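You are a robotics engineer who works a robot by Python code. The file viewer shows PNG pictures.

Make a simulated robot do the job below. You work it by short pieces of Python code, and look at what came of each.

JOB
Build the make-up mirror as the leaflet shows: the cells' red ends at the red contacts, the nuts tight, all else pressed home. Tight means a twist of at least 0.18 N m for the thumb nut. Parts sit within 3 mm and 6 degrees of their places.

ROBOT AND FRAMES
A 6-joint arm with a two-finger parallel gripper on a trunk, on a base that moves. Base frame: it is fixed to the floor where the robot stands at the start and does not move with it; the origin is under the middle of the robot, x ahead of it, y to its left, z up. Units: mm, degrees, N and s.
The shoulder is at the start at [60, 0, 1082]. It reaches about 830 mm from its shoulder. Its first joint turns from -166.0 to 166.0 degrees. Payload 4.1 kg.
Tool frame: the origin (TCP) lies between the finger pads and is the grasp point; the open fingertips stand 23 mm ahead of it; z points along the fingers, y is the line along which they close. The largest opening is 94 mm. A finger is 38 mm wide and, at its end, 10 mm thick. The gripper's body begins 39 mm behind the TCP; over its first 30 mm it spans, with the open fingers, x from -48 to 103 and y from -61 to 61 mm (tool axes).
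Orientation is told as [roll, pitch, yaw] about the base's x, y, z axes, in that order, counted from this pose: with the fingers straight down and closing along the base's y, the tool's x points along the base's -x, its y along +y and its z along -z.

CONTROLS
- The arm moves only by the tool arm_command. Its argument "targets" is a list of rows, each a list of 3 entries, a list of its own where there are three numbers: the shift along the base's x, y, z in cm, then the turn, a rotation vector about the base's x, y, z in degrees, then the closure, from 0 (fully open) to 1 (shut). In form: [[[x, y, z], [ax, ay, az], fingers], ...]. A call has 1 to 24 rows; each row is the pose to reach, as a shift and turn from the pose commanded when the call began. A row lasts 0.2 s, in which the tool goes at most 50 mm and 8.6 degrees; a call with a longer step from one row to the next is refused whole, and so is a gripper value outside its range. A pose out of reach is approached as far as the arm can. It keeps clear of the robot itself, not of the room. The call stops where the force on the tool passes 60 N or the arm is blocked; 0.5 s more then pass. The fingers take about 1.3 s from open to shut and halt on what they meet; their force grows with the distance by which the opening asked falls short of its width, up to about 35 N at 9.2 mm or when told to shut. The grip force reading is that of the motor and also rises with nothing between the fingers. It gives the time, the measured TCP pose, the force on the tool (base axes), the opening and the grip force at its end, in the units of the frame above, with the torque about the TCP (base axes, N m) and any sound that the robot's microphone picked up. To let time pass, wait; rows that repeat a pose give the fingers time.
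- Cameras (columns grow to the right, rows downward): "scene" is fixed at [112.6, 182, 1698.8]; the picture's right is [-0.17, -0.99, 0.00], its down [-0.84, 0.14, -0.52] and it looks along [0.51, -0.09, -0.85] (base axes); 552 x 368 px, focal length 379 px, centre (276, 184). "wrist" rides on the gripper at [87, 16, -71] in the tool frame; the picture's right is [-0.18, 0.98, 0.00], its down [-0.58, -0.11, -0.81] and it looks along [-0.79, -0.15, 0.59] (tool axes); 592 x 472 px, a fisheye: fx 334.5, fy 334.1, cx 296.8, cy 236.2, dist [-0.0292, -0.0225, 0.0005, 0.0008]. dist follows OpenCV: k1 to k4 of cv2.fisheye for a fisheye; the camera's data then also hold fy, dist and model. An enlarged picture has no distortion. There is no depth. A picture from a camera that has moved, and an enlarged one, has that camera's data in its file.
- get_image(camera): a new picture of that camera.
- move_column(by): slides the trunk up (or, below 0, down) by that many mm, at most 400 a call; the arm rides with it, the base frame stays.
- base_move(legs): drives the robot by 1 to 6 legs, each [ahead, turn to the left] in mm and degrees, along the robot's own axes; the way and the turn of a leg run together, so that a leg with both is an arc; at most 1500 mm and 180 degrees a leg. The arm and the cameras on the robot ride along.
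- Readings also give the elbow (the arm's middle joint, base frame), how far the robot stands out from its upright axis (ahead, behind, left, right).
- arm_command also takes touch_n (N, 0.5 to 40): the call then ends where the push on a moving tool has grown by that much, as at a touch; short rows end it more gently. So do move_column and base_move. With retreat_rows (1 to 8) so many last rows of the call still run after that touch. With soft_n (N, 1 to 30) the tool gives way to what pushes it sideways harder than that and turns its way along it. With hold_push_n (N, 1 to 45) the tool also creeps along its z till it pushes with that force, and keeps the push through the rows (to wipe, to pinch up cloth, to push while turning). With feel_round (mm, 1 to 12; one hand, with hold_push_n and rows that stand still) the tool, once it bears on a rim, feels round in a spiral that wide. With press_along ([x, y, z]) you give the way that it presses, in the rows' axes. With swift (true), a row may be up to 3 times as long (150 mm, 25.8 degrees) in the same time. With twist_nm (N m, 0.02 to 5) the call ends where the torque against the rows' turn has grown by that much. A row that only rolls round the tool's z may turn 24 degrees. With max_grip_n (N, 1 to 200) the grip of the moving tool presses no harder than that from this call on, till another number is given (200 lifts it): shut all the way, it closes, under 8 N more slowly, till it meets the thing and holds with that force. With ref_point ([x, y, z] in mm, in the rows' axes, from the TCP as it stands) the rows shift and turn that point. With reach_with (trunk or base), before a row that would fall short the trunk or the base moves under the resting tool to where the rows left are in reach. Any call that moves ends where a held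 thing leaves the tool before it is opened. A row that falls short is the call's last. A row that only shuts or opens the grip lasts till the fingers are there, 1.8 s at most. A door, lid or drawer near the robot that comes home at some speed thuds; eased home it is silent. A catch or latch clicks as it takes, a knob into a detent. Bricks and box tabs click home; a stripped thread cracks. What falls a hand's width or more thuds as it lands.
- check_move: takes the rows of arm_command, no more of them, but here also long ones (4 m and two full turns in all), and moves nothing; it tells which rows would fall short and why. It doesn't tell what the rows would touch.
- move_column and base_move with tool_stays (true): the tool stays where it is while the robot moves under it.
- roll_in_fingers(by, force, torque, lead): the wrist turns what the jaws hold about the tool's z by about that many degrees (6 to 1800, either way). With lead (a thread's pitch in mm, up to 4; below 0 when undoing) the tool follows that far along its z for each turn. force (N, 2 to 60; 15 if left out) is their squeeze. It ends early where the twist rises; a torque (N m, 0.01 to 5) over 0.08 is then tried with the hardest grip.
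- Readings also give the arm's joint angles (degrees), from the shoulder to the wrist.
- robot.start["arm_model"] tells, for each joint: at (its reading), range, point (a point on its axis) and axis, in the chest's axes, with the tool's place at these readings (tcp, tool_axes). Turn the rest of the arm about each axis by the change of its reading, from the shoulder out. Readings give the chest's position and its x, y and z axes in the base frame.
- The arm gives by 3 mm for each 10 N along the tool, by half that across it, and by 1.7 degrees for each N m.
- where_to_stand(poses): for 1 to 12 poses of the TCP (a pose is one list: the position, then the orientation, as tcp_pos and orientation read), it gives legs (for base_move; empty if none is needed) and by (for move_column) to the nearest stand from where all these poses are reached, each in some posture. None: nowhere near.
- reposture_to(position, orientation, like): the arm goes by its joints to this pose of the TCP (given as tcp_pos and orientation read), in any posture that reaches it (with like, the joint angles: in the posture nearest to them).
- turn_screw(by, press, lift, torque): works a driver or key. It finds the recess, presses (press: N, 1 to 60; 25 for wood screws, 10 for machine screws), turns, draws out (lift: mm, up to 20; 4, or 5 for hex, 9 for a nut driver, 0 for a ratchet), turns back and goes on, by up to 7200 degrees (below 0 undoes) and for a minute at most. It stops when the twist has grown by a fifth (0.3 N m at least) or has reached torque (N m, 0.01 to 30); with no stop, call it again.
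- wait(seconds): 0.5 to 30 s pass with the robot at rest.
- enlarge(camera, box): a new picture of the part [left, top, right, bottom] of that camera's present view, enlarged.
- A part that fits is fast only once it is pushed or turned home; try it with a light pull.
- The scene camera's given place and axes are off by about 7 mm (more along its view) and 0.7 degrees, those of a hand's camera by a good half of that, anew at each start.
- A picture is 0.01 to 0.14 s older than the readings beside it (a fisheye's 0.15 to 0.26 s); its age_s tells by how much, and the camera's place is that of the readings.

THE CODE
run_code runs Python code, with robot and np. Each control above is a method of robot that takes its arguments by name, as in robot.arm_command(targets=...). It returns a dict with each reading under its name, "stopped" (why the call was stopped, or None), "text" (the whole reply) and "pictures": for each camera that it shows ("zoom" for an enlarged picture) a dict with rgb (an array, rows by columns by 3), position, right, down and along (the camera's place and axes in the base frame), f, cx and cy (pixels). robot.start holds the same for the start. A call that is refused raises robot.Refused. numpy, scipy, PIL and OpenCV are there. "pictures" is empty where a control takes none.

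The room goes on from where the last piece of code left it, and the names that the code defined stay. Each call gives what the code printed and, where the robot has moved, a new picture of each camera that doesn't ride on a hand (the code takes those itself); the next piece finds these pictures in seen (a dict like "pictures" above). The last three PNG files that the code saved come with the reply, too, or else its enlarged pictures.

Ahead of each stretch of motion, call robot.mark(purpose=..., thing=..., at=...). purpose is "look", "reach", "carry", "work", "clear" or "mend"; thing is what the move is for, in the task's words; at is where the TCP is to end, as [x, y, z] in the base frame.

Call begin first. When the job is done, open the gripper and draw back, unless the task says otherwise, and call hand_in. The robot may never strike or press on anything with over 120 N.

Request:
begin()

```text
The code runs in /workdir/runs/start0.
time_s: 0.0
tcp_pos: [374.4, -199.6, 1077.9]
orientation: [-0.1, 0.0, 0.0]
ft_force: [1.1, 1.1, 0.1]
ft_torque: [-0.02, -0.02, -0.01]
finger_gap: 94.1
grip_force: 0.1
joint angles: [32.3, 4.7, 0.0, 115.0, 0.0, 60.3, -32.3]
elbow: [111.3, -33.5, 1391.6]
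trunk travel left (down, up): [-512.0, 78.0]
robot x, y, heading: [-3.1, -0.1, 0.0]
stands out: [428.0, 255.0, 273.0, 268.0]
chest position: [0.6, -0.8, 1082.5]
chest axes: [[1.0, 0.0, 0.0], [0.0, 1.0, 0.0], [0.0, 0.0, 1.0]]
at 0 s; pictures: scene
```

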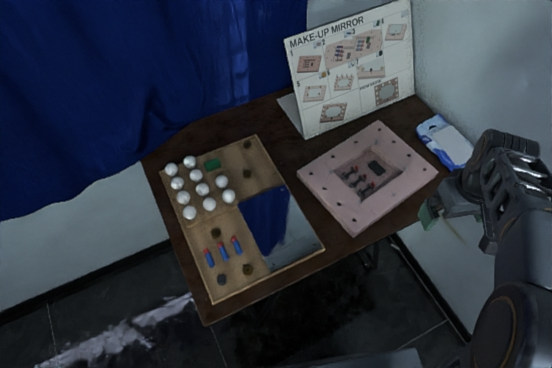

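```python
from PIL import Image
import numpy as np
print(robot.start.keys())
print(robot.start["arm_model"])
def sv(p,n): Image.fromarray(p['rgb']).save(n)
r=robot.enlarge(camera="scene",box=[275,0,425,145]); print(r['text']); sv(r['pictures']['zoom'],'a.png'); print(r['pictures']['zoom']['rgb'].shape)
r=robot.enlarge(camera="scene",box=[290,110,450,245]); sv(r['pictures']['zoom'],'b.png')
r=robot.enlarge(camera="scene",box=[150,125,335,310]); sv(r['pictures']['zoom'],'c.png')
```

```text
dict_keys(['stopped', 'text', 'time_s', 'tcp_pos', 'orientation', 'ft_force', 'ft_torque', 'finger_gap', 'grip_force', 'joint angles', 'elbow', 'trunk travel left (down, up)', 'robot x, y, heading', 'stands out', 'chest position', 'chest axes', 'pictures', 'arm_model'])
{'at': [32.32, 4.67, 0.0, 115.03, 0.0, 60.29, -32.31], 'range': [[-164.0, 164.0], [-84.0, 118.0], [0.0, 0.0], [2.0, 147.0], [-164.0, 164.0], [-115.0, 115.0], [-172.0, 172.0]], 'point': [[60.0, 0.0, -160.8], [60.0, 0.0, 0.1], [66.5, -4.1, 93.4], [112.0, -32.9, 308.2], [206.3, -92.6, 286.3], [374.5, -198.9, 172.8], [374.5, -198.9, 102.8]], 'axis': [[0.0, 0.0, -1.0], [0.5346, 0.8451, 0.0], [0.0, 0.0, 0.0], [0.5346, 0.8451, 0.0], [0.734, -0.4644, -0.4956], [0.5346, 0.8451, 0.0], [0.0, 0.0, -1.0]], 'slides': [False, False, False, False, False, False, False], 'tcp': [374.5, -198.9, -4.2], 'tool_axes': [[-1.0, 0.0001, 0.0], [0.0001, 1.0, 0.0], [0.0, 0.0, -1.0]]}
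2.54 times; it has an f, cx and cy of its own
(368, 552, 3)
at 0 s; pictures: a.png, b.png, c.png
```

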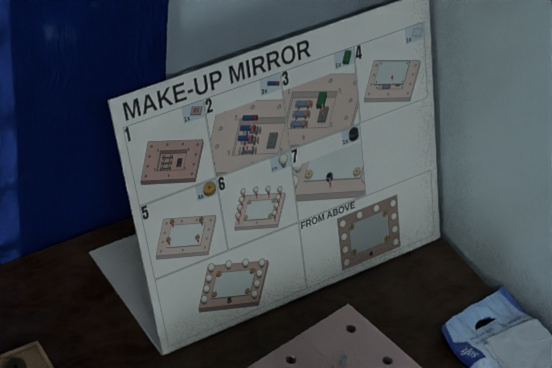

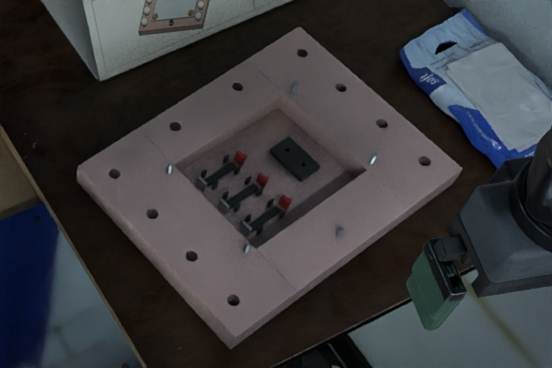

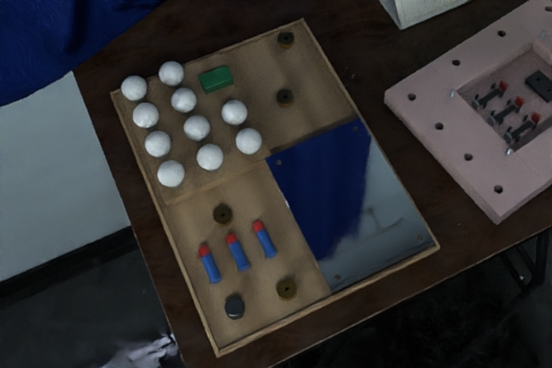

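```python
def ez(cam,box,n=None,scale=1):
    r=robot.enlarge(camera=cam,box=box); p=r['pictures']['zoom']
    if n:
        im=Image.fromarray(p['rgb'])
        if scale!=1: im=im.resize((int(im.width*scale),int(im.height*scale)),Image.LANCZOS)
        im.save(n)
    return p
ez("scene",[285,25,365,85],'a.png',2)
ez("scene",[345,10,420,80],'b.png',2)
ez("scene",[290,60,410,135],'c.png',2)
```

```text
at 0 s; pictures: a.png, b.png, c.png
```

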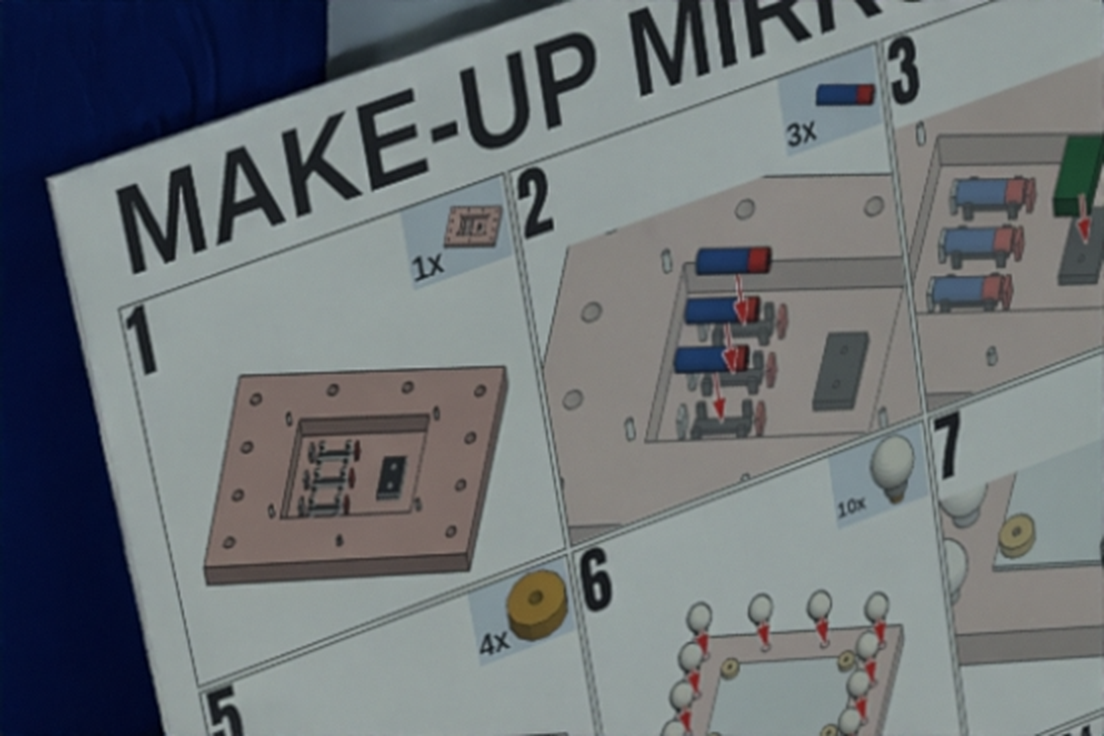

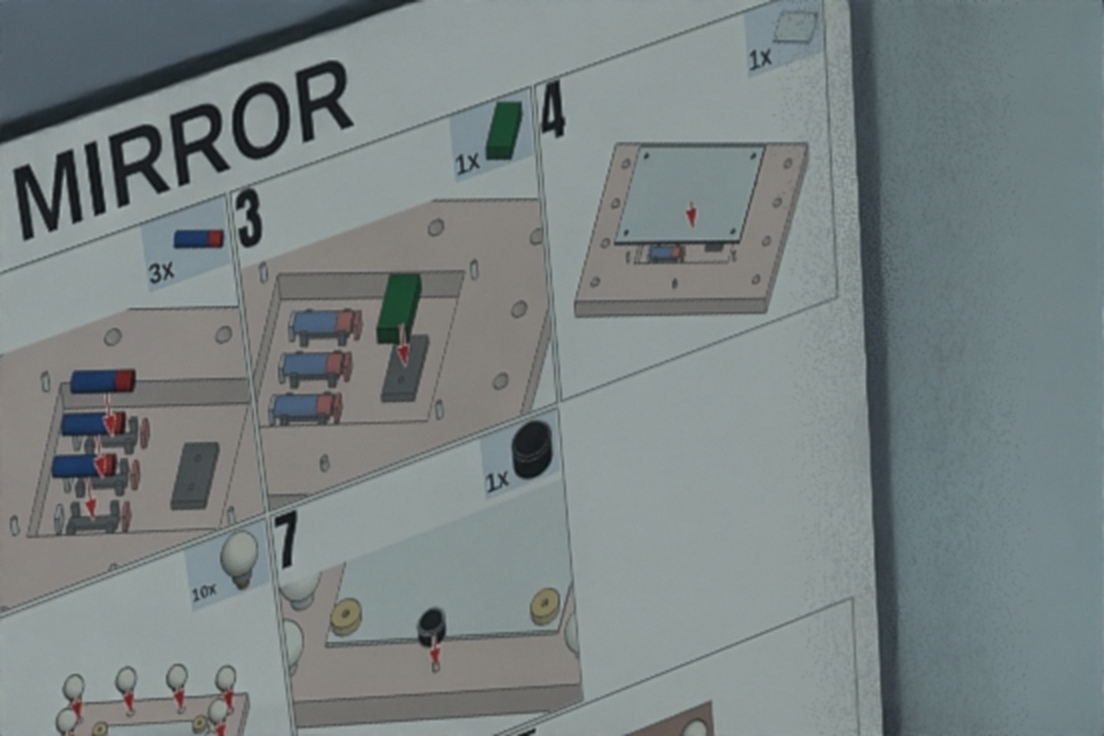

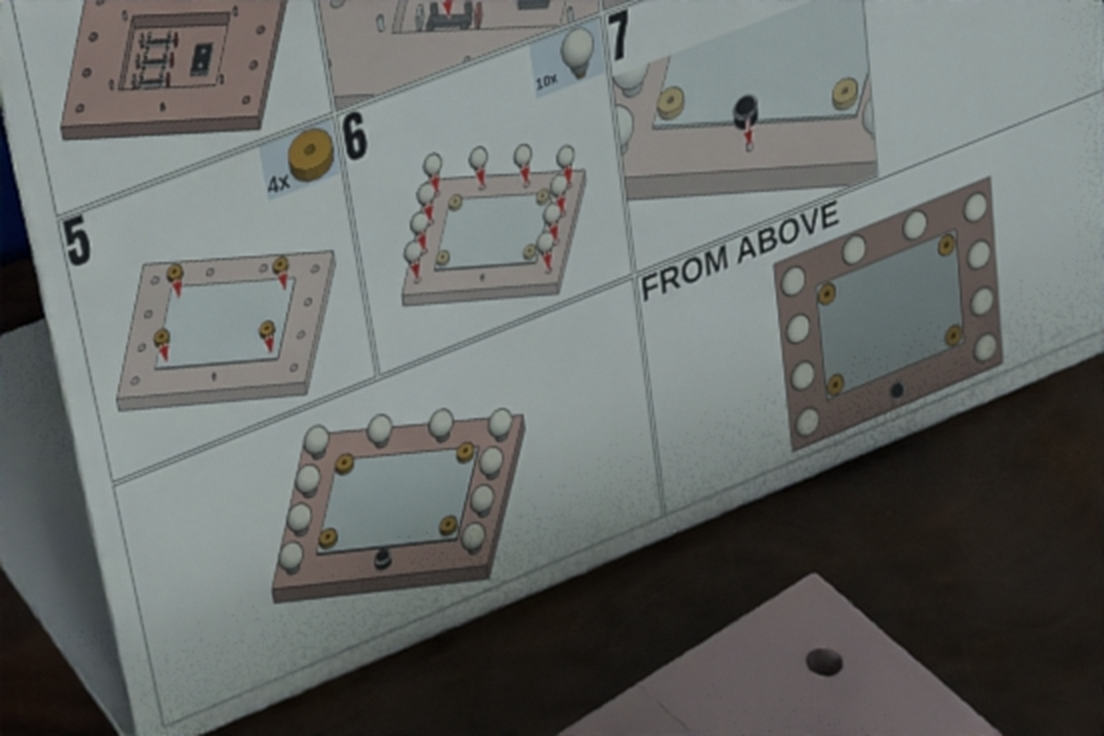

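```python
ez("scene",[190,215,280,295],'a.png',2)
ez("scene",[155,135,265,225],'b.png',2)
r=robot.get_image(camera="wrist"); p=r['pictures']['wrist']; sv(p,'c.png'); print({k:v for k,v in p.items() if k!='rgb'})
print({k:v for k,v in robot.start['pictures']['scene'].items() if k!='rgb'})
```

```text
{'position': array([ 288.1, -184.8, 1148.6]), 'right': array([ 1.835e-01,  9.830e-01, -7.000e-04]), 'down': array([ 0.5806, -0.1078,  0.807 ]), 'along': array([ 0.7932, -0.1484, -0.5905]), 'f': 334.5, 'cx': 296.8, 'cy': 236.2, 'fy': 334.1, 'dist': array([-0.0292, -0.0225,  0.0005,  0.0008]), 'model': 'fisheye', 'age_s': 0.175}
{'position': array([ 112.6,  182. , 1698.8]), 'right': array([-0.1668, -0.986 ,  0.    ]), 'down': array([-0.8415,  0.1423, -0.5212]), 'along': array([ 0.5139, -0.0869, -0.8534]), 'f': 379.0, 'cx': 276.0, 'cy': 184.0, 'age_s': 0.077}
at 0 s; pictures: a.png, b.png, c.png
```

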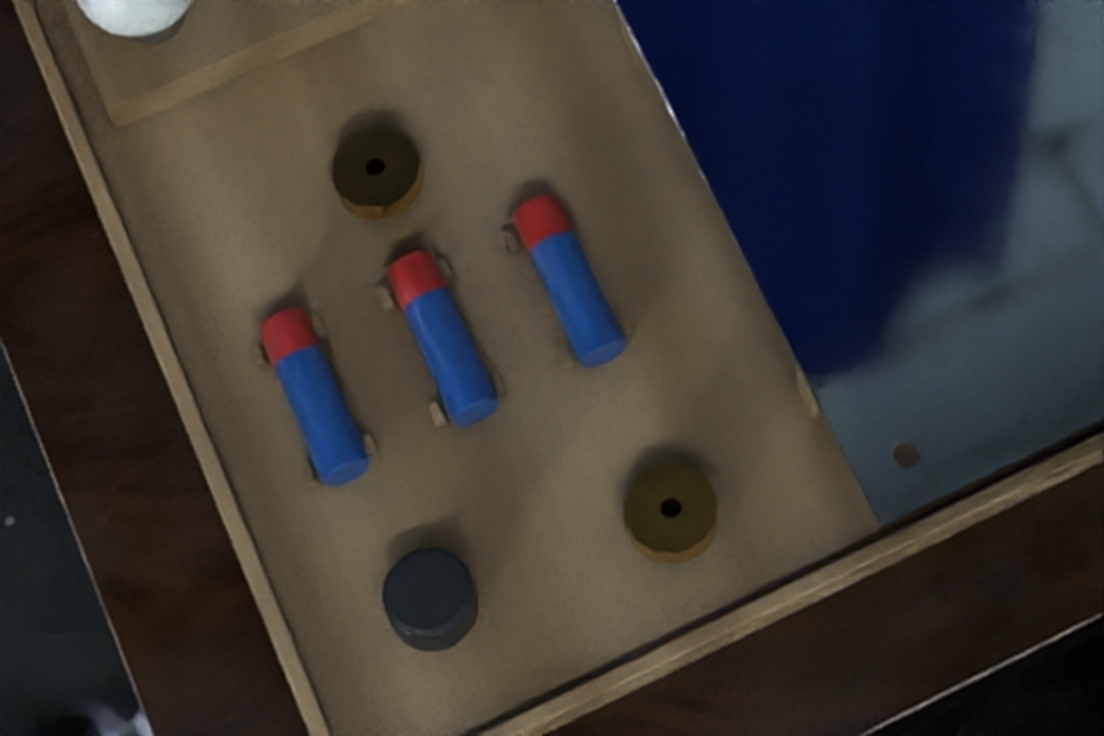

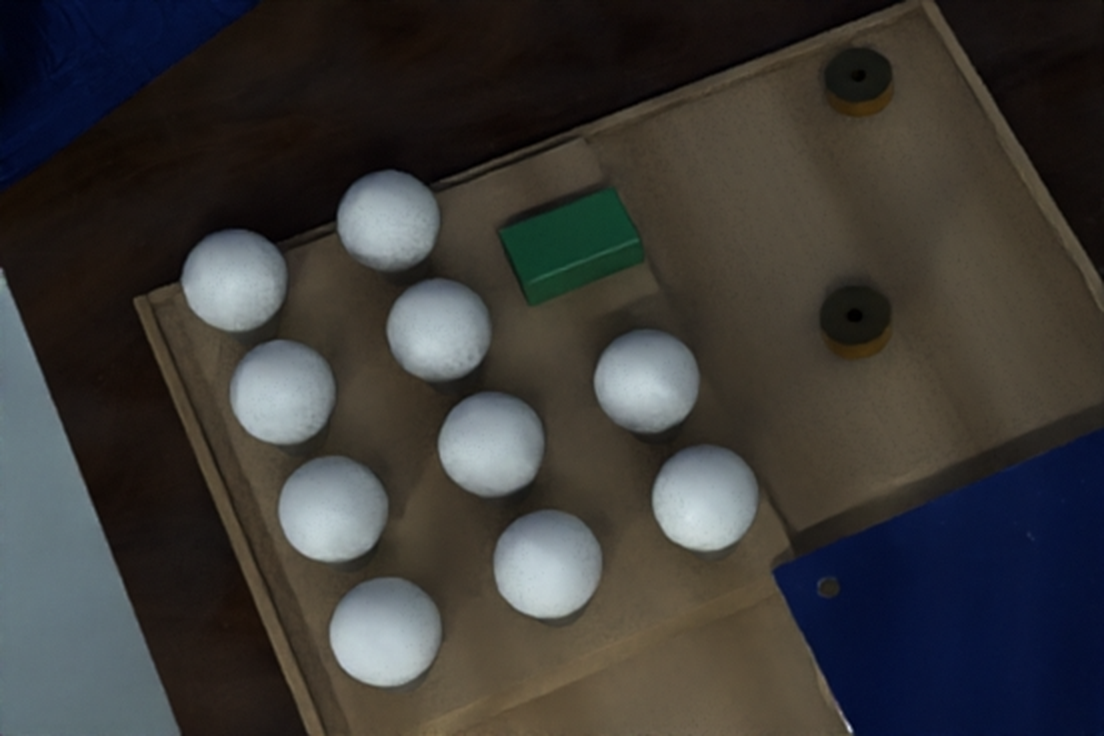

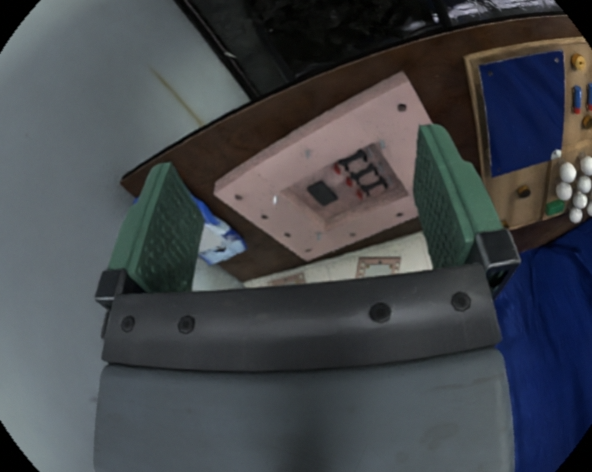

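```python
import cv2, pickle
def meta(p): return {k:v for k,v in p.items() if k!='rgb'}
def ray(p,u,v):
    if p.get('model')=='fisheye':
        K=np.array([[p['f'],0,p['cx']],[0,p['fy'],p['cy']],[0,0,1.]])
        x,y=cv2.fisheye.undistortPoints(np.array([[[u,v]]],float),K,np.array(p['dist'],float)).ravel()
    else:
        x=(u-p['cx'])/p['f']; y=(v-p['cy'])/p.get('fy',p['f'])
    d=np.array(p['along'])+x*np.array(p['right'])+y*np.array(p['down'])
    return np.array(p['position'],float),d/np.linalg.norm(d)
def onz(p,u,v,z):
    o,d=ray(p,u,v); return o+d*(z-o[2])/d[2]
def proj(p,X):
    X=np.array(X,float)-p['position']; c=np.array([X@p['right'],X@p['down'],X@p['along']])
    if p.get('model')=='fisheye':
        r=np.hypot(c[0],c[1]); th=np.arctan2(r,c[2]); k=p['dist']
        td=th*(1+k[0]*th**2+k[1]*th**4+k[2]*th**6+k[3]*th**8)
        return np.array([p['cx']+p['f']*td*c[0]/r,p['cy']+p['fy']*td*c[1]/r])
    return np.array([p['cx']+p['f']*c[0]/c[2],p['cy']+p.get('fy',p['f'])*c[1]/c[2]])
def tri(rays):
    A=np.zeros((3,3));b=np.zeros(3)
    for o,d in rays:
        M=np.eye(3)-np.outer(d,d);A+=M;b+=M@o
    X=np.linalg.solve(A,b)
    return X,[np.linalg.norm(np.cross(X-o,d)) for o,d in rays]
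np.set_printoptions(precision=1,suppress=True,linewidth=160)
W0=ez("wrist",[205,60,445,265],'a.png',2); print(meta(W0),W0['rgb'].shape)
S0=ez("scene",[292,115,442,240],'b.png',2); print(meta(S0))
W1=ez("wrist",[455,30,592,240],'c.png',2); print(meta(W1))
```

```text
{'position': array([ 288.1, -184.8, 1148.6]), 'right': array([ 0.2,  1. , -0. ]), 'down': array([ 0.6, -0.1,  0.8]), 'along': array([ 0.8, -0.1, -0.6]), 'f': 686.5, 'cx': 217.9, 'cy': 486.3, 'age_s': 0.175} (592, 592, 3)
{'position': array([ 112.6,  182. , 1698.8]), 'right': array([-0.2, -1. ,  0. ]), 'down': array([-0.8,  0.1, -0.5]), 'along': array([ 0.5, -0.1, -0.9]), 'f': 1115.6, 'cx': 8.1, 'cy': 203.1, 'age_s': 0.077}
{'position': array([ 288.1, -184.8, 1148.6]), 'right': array([ 0.2,  1. , -0. ]), 'down': array([ 0.6, -0.1,  0.8]), 'along': array([ 0.8, -0.1, -0.6]), 'f': 273.9, 'cx': 4.4, 'cy': 587.2, 'age_s': 0.175}
at 0 s; pictures: a.png, b.png, c.png
```

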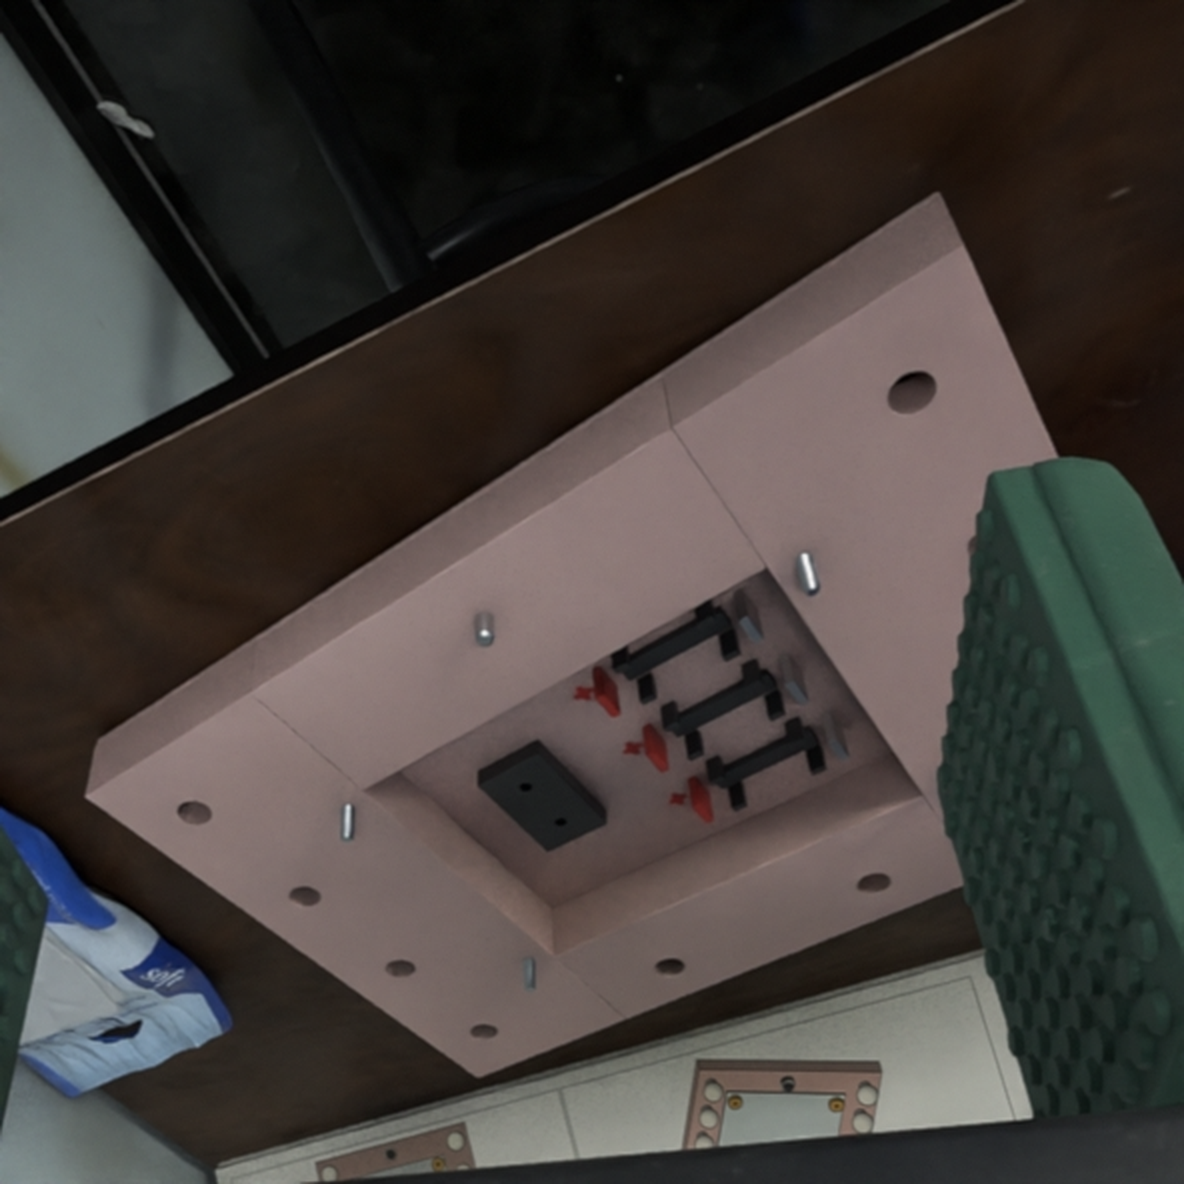

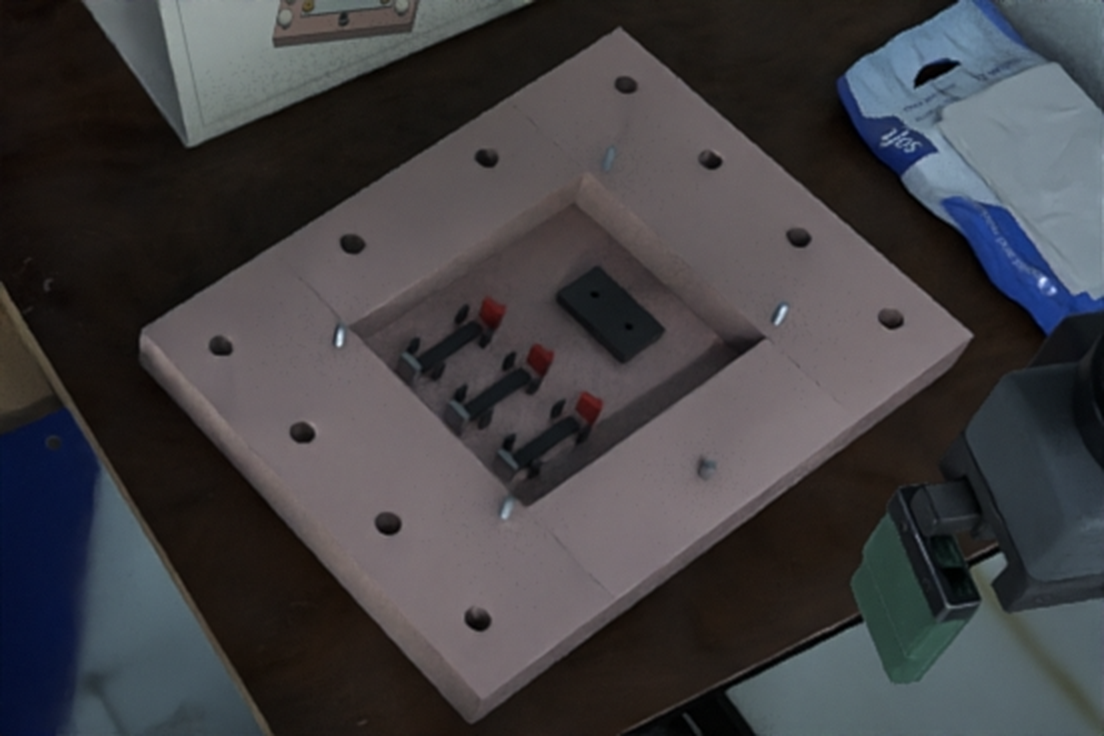

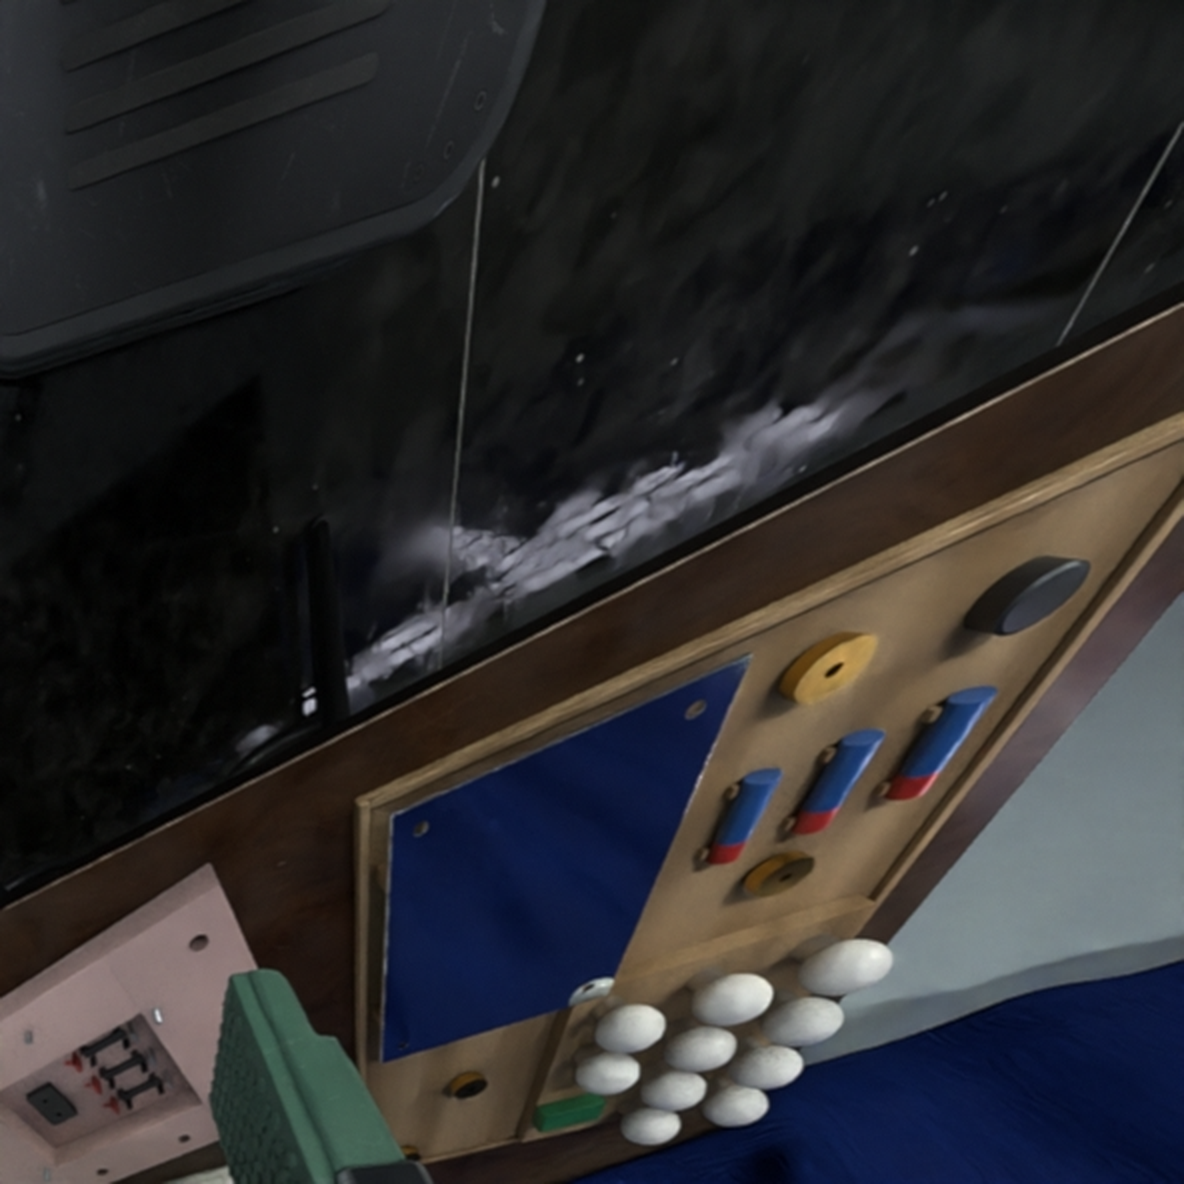

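```python
S1=ez("scene",[190,215,280,295]); S2=ez("scene",[155,135,265,225]); S3=ez("scene",[228,175,338,285],'a.png',2)
def T(*a):
    rs=[ray(p,u/2,v/2) for p,(u,v) in zip(a[::2],a[1::2])]
    X,e=tri(rs); return X,np.round(e,1)
C0={'hFL':((478,619),(912,392)),'hFR':((891,318),(194,812)),'hR2':((799,237),(305,896)),'hR3':((710,159),(400,968)),'hBR':((626,85),(484,1031)),'hB3':((486,158),(670,966)),'hB2':((352,243),(874,882)),
'm1':((628,326),(525,787)),'m2':((595,294),(560,822)),'cFL':((481,700),(963,243)),'cFLb':((473,722),(939,192)),'cFR':((972,337),(87,796)),'cBR':((620,27),(480,1078)),
'vFL':((526,507),(766,569)),'vFR':((766,338),(365,790)),'vBR':((585,172),(555,953)),'vBL':((350,331),(920,795))}
for k,(a,b) in C0.items(): print(k,*T(S0,a,W0,b))
for k,(a,b) in {'nut1':((670,508),(835,670)),'nut2':((375,166),(787,877)),'knob':((428,588),(1045,596)),'mh':((905,455),(696,709)),'c1':((603,350),(765,777)),'c2':((474,410),(864,738)),'c3':((344,471),(976,696))}.items(): print(k,*T(S1,a,W1,b))
for k,(a,b) in {'nut3':((854,316),(472,1085)),'b':((386,632),(846,967)),'b2':((548,564),(732,998)),'b3':((705,498),(630,1028)),'b4':((646,381),(608,1073)),'b5':((388,220),(651,1126)),'b6':((234,280),(736,1106))}.items(): print(k,*T(S2,a,W1,b))
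```

```text
hFL [512.7 -95.3 800.7] [3.1 3.1]
hFR [ 630.2 -334.8  807.6] [3.7 3.7]
hR2 [ 683.3 -307.7  807.8] [3.7 3.7]
hR3 [ 738.4 -281.5  805.9] [3.9 3.9]
hBR [ 791.6 -254.4  805.8] [3.9 3.9]
hB3 [ 760.  -170.7  803.7] [3.9 3.9]
hB2 [720.8 -90.7 802.6] [3.4 3.4]
m1 [ 661.7 -218.4  784.7] [3.9 3.9]
m2 [ 681.8 -207.5  786.3] [3.9 3.9]
cFL [475.4 -86.2 798.5] [3. 3.]
cFLb [475.2 -86.9 773.2] [2.4 2.4]
cFR [ 609.7 -365.8  813.6] [4. 4.]
cBR [ 828.  -262.1  807.7] [3.6 3.6]
vFL [ 564.2 -133.2  800.8] [3.4 3.4]
vFR [ 630.5 -272.   806.7] [3.8 3.8]
vBR [ 742.7 -217.3  803.7] [3.6 3.6]
vBL [671.5 -77.6 803.1] [4.6 4.6]
nut1 [428.8 199.4 790. ] [2.9 2.9]
nut2 [541.4 268.6 790.6] [3. 3.]
knob [416.3 265.4 791.8] [2. 2.]
mh [429.4 135.3 800.3] [3.1 3.1]
c1 [478.1 211.8 785.1] [2.8 2.8]
c2 [467.1 248.9 784.1] [2.9 2.9]
c3 [455.7 285.4 785.2] [3.1 3.1]
nut3 [711.6 164.7 787.7] [2. 2.]
b [598.8 327.8 818.1] [3.1 3.1]
b2 [614.8 275.  817.3] [2.7 2.7]
b3 [630.8 222.2 817.9] [3.1 3.1]
b4 [679.1 236.9 818.1] [3.3 3.3]
b5 [759.2 318.5 818.7] [3.6 3.6]
b6 [743.1 371.8 818.4] [3.4 3.4]
at 0 s; pictures: a.png
```

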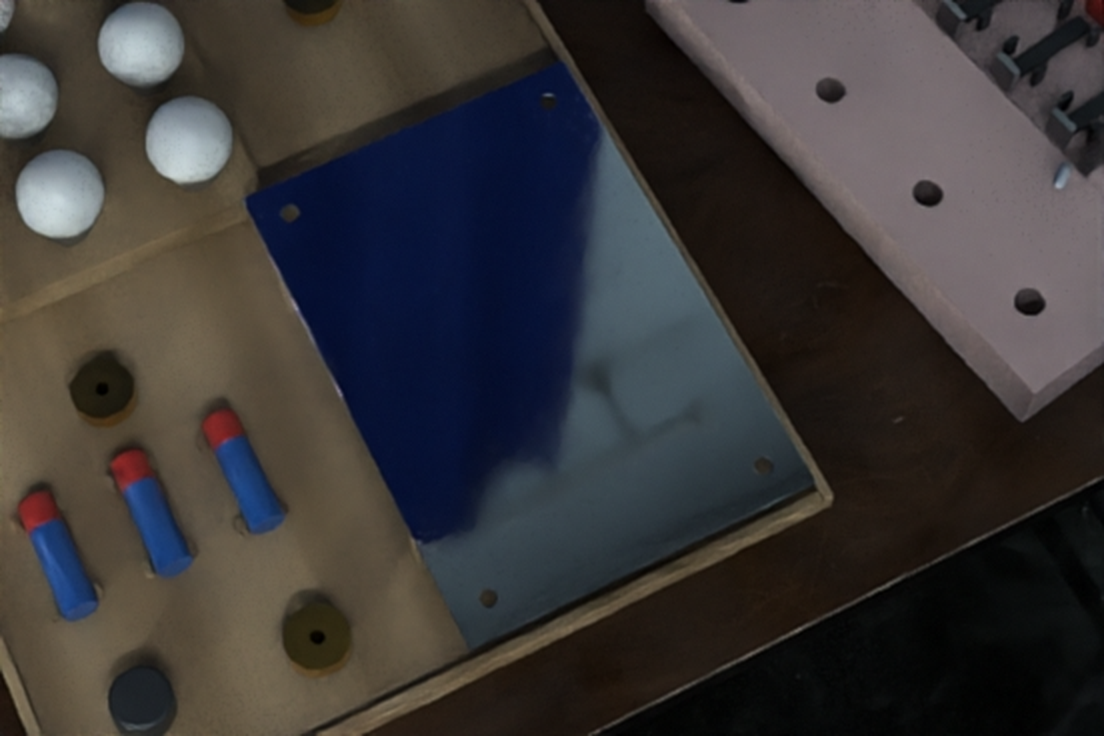

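```python
W2=ez("wrist",[462,40,522,110],'a.png',2)
W3=ez("wrist",[470,110,550,200],'b.png',2)
S4=ez("scene",[410,120,552,260],'c.png',2)
for k,uv in {'hFL':(488,598),'hFR':(763,466),'hBR':(548,102),'hBL':(290,213),'cBL':(246,198),'cBR':(562,62),'cFR':(816,487),'cFL':(471,650)}.items(): print(k,onz(S3,uv[0]/2,uv[1]/2,799))
for uv in [(620,735),(1103,478)]: print('table',onz(S3,uv[0]/2,uv[1]/2,775))
for uv in [(832,500),(318,735)]: print('tray',onz(S3,uv[0]/2,uv[1]/2,785))
```

```text
hFL [426.8 135.3 799. ]
hFR [460.6  24.1 799. ]
hBR [631.6  76.4 799. ]
hBL [598.  187.4 799. ]
cBL [607.8 204.1 799. ]
cBR [649.6  67.2 799. ]
cFR [449.    6.3 799. ]
cFL [408.4 144.6 799. ]
table [375.6  94.8 775. ]
table [ 443. -109.  775.]
tray [448.   -1.3 785. ]
tray [391.  203.9 785. ]
at 0 s; pictures: a.png, b.png, c.png
```

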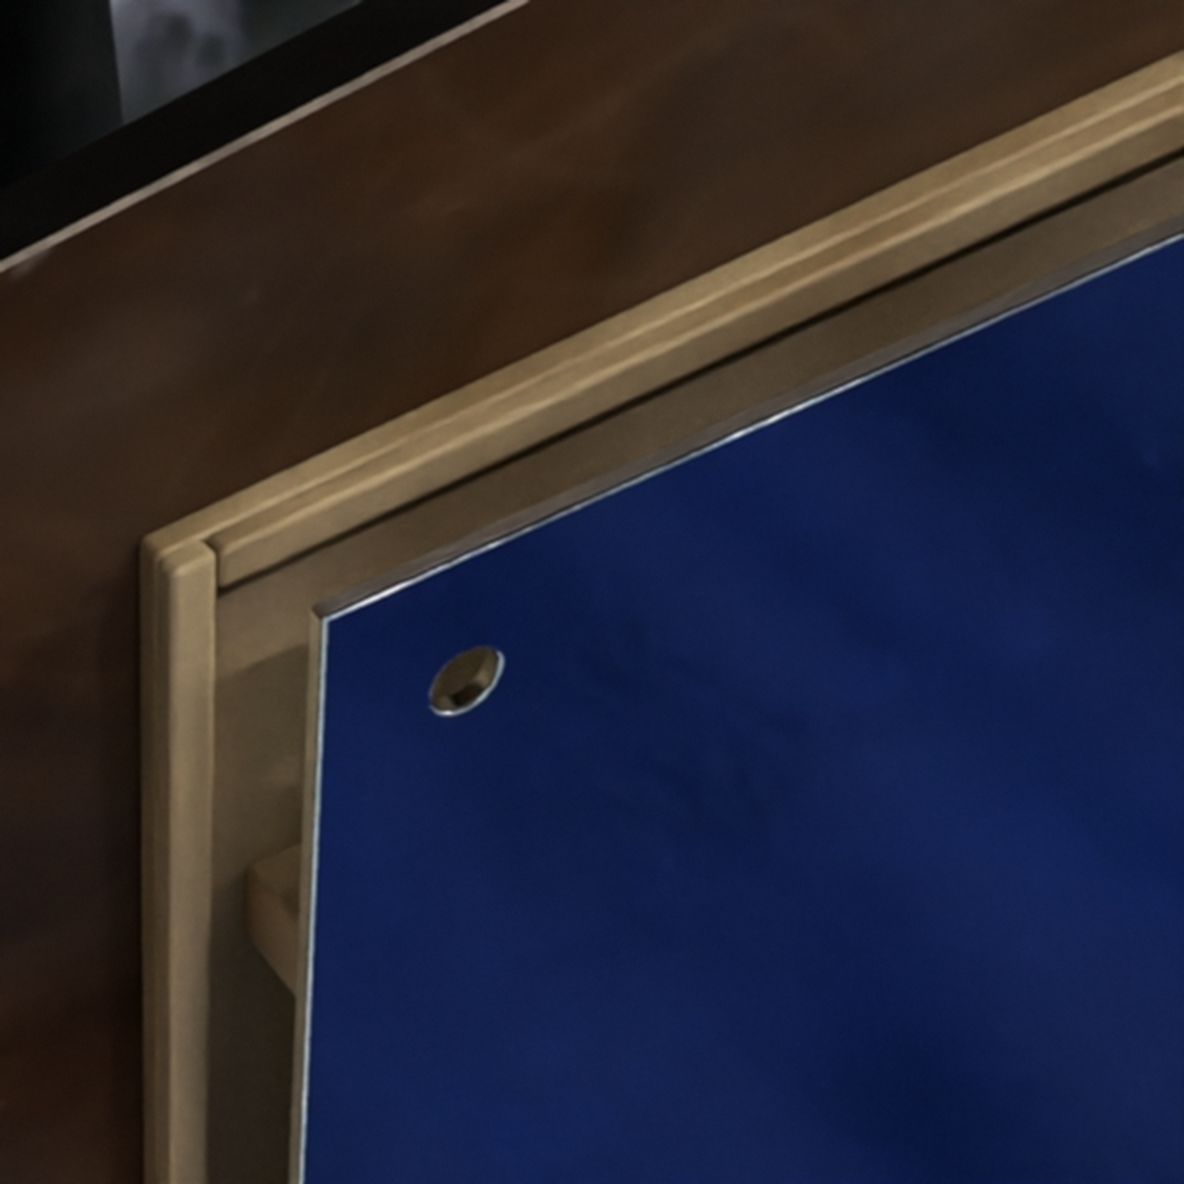

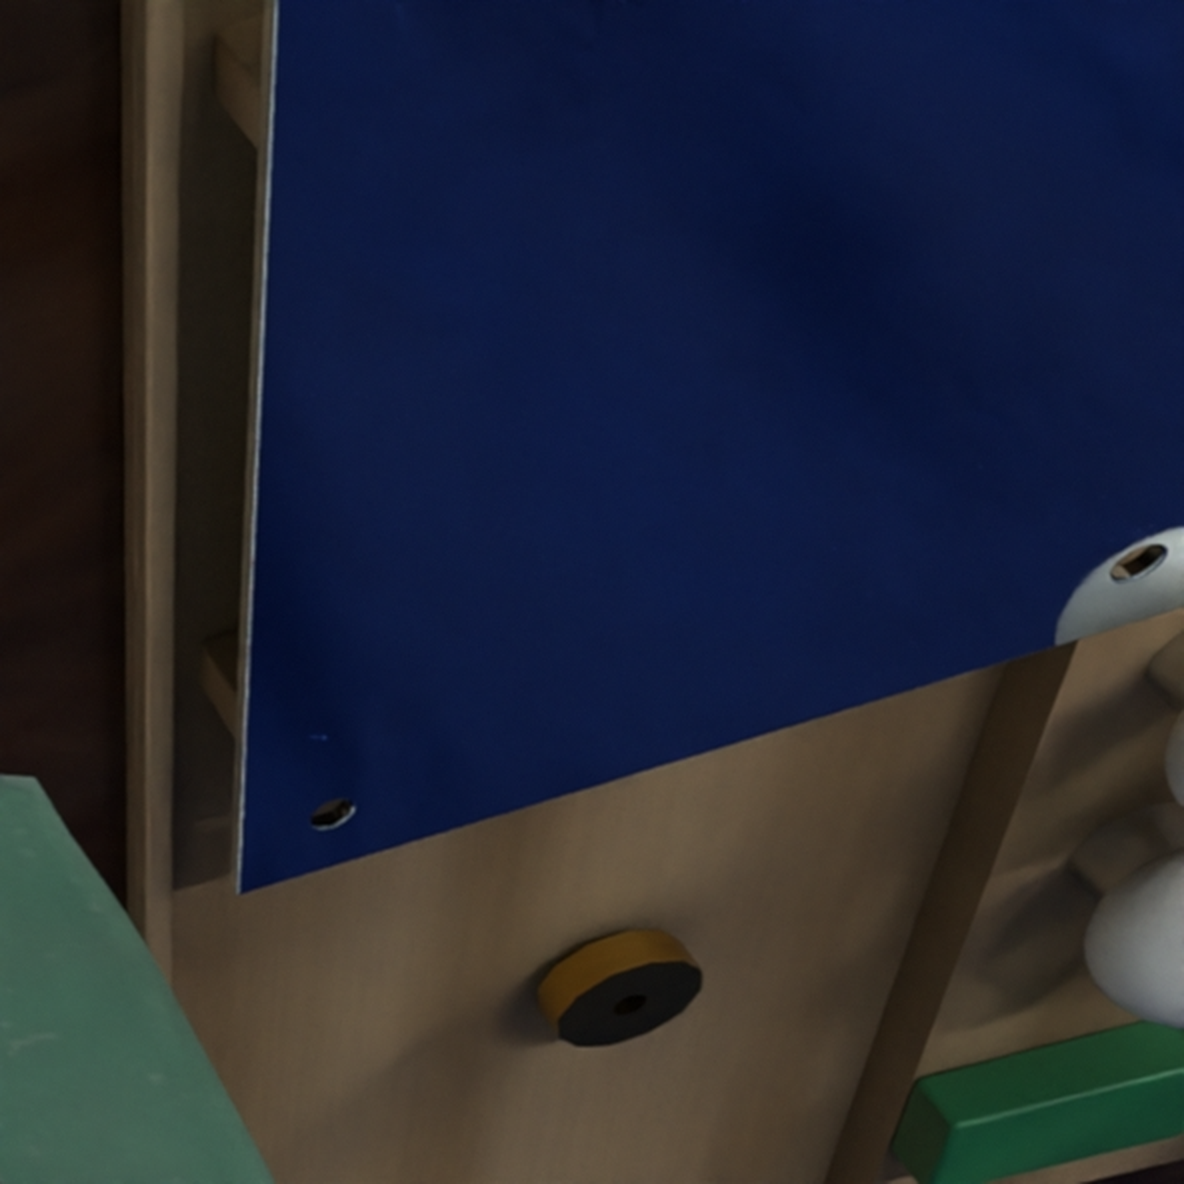

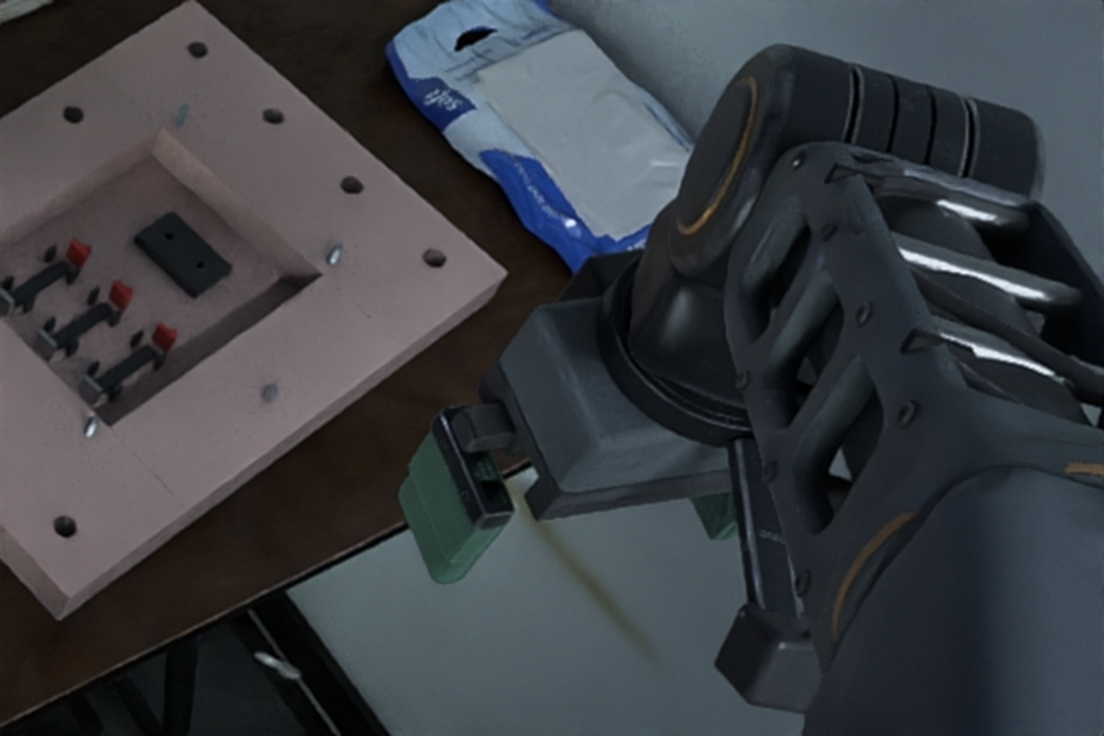

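```python
def ezb(cam,box,n,scale=2,gamma=0.55):
    p=robot.enlarge(camera=cam,box=box)['pictures']['zoom']
    im=Image.fromarray((255*(p['rgb']/255.)**gamma).astype(np.uint8)); im=im.resize((im.width*scale,im.height*scale),Image.LANCZOS); im.save(n); return p
S5=ezb("scene",[180,170,500,368],'a.png')
Wf=robot.get_image(camera="wrist")['pictures']['wrist']
Image.fromarray((255*(Wf['rgb']/255.)**0.55).astype(np.uint8)).resize((1184,944),Image.LANCZOS).save('b.png')
from scipy.spatial.transform import Rotation as Rot
R0=np.diag([-1.,1,-1])
def Rof(o): return Rot.from_euler('xyz',o,degrees=True).as_matrix()@R0
def oof(R): return Rot.from_matrix(R@R0).as_euler('xyz',degrees=True)
poses=[[759,318,815,0,0,17],[743,372,815,0,0,17],[792,-254,830,0,0,-20],[630,-335,830,0,0,-20],[416,265,800,0,0,17],[745,255,810,0,0,17],[513,-95,830,0,0,0],[672,-213,800,0,0,-20]]
r=robot.where_to_stand(poses=poses); print(r['text'])
r=robot.where_to_stand(poses=poses+[[432,76,800,*oof(Rot.from_euler('z',17,degrees=True).as_matrix()@Rot.from_euler('y',10,degrees=True).as_matrix()@np.array([[0,0,1.],[1,0,0],[0,1,0]]))]]); print(r['text'])
# body size from wrist rays in tool frame
Rt=Rof(robot.start['orientation']); pt=np.array(robot.start['tcp_pos'])
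for uv in [(115,296),(490,263),(103,362),(500,348),(95,470),(513,470),(152,167),(170,162),(420,127),(443,127),(203,220),(413,195),(193,290),(430,268)]:
    o,d=ray(Wf,*uv); o=Rt.T@(o-pt); d=Rt.T@d
    print(uv,'z=-39',o+d*(-39-o[2])/d[2],'x=33',o+d*(33-o[0])/d[0],'z=23',o+d*(23-o[2])/d[2],'|y|=47',o+d*(np.sign(d[1])*47-o[1])/d[1])
```

```text
legs: None
by: None
legs: None
by: None
(115, 296) z=-39 [ 26.9 -43.4 -39. ] x=33 [ 33.  -37.5 -42.3] z=23 [ -89.2 -156.9   23. ] |y|=47 [ 23.2 -47.  -37. ]
(490, 263) z=-39 [ 26.7  45.2 -39. ] x=33 [ 33.   41.9 -42.4] z=23 [-89.8 104.7  23. ] |y|=47 [ 23.1  47.  -37.1]
(103, 362) z=-39 [ -49.7 -116.6  -39. ] x=33 [ 33.  -36.8 -58.3] z=23 [-315.4 -373.2   23. ] |y|=47 [ 22.4 -47.  -55.8]
(500, 348) z=-39 [-58.3  81.9 -39. ] x=33 [ 33.   39.5 -59. ] z=23 [-340.8  213.3   23. ] |y|=47 [ 16.8  47.  -55.5]
(95, 470) z=-39 [220.6 142.9 -39. ] x=33 [ 33.  -36.2 -83.3] z=23 [483.  393.3  23. ] |y|=47 [ 21.7 -47.  -86. ]
(513, 470) z=-39 [240.6 -57.3 -39. ] x=33 [ 33.   39.5 -81.7] z=23 [ 542.2 -198.1   23. ] |y|=47 [ 17.  47. -85.]
(152, 167) z=-39 [ 62.8  -9.4 -39. ] x=33 [ 33.  -39.9   1.1] z=23 [ 16.7 -56.6  23. ] |y|=47 [ 26.1 -47.   10.4]
(170, 162) z=-39 [ 62.9  -6.5 -39. ] x=33 [ 33.  -33.4   1.4] z=23 [ 17.1 -47.8  23. ] |y|=47 [ 18.  -47.   21.8]
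(420, 127) z=-39 [ 62.6  25.1 -39. ] x=33 [33.  38.2  0.5] z=23 [16.2 45.6 23. ] |y|=47 [13.  47.  27.3]
(443, 127) z=-39 [ 62.4  28.2 -39. ] x=33 [33.  44.7 -0.1] z=23 [15.6 54.5 23. ] |y|=47 [29.  47.   5.3]
(203, 220) z=-39 [ 50.6  -6.7 -39. ] x=33 [ 33.  -17.3 -23.4] z=23 [-19.3 -48.6  23. ] |y|=47 [-16.7 -47.   20.7]
(413, 195) z=-39 [ 50.5  25.  -39. ] x=33 [ 33.   30.  -23.5] z=23 [-19.5  45.2  23. ] |y|=47 [-25.8  47.   28.5]
(193, 290) z=-39 [ 28.3 -19.2 -39. ] x=33 [ 33.  -16.4 -41.6] z=23 [-85.  -85.3  23. ] |y|=47 [-19.4 -47.  -12.9]
(430, 268) z=-39 [ 28.3  30.8 -39. ] x=33 [ 33.   29.5 -41.6] z=23 [-85.2  62.4  23. ] |y|=47 [-29.8  47.   -7.3]
at 0 s; pictures: scene, a.png, b.png
```

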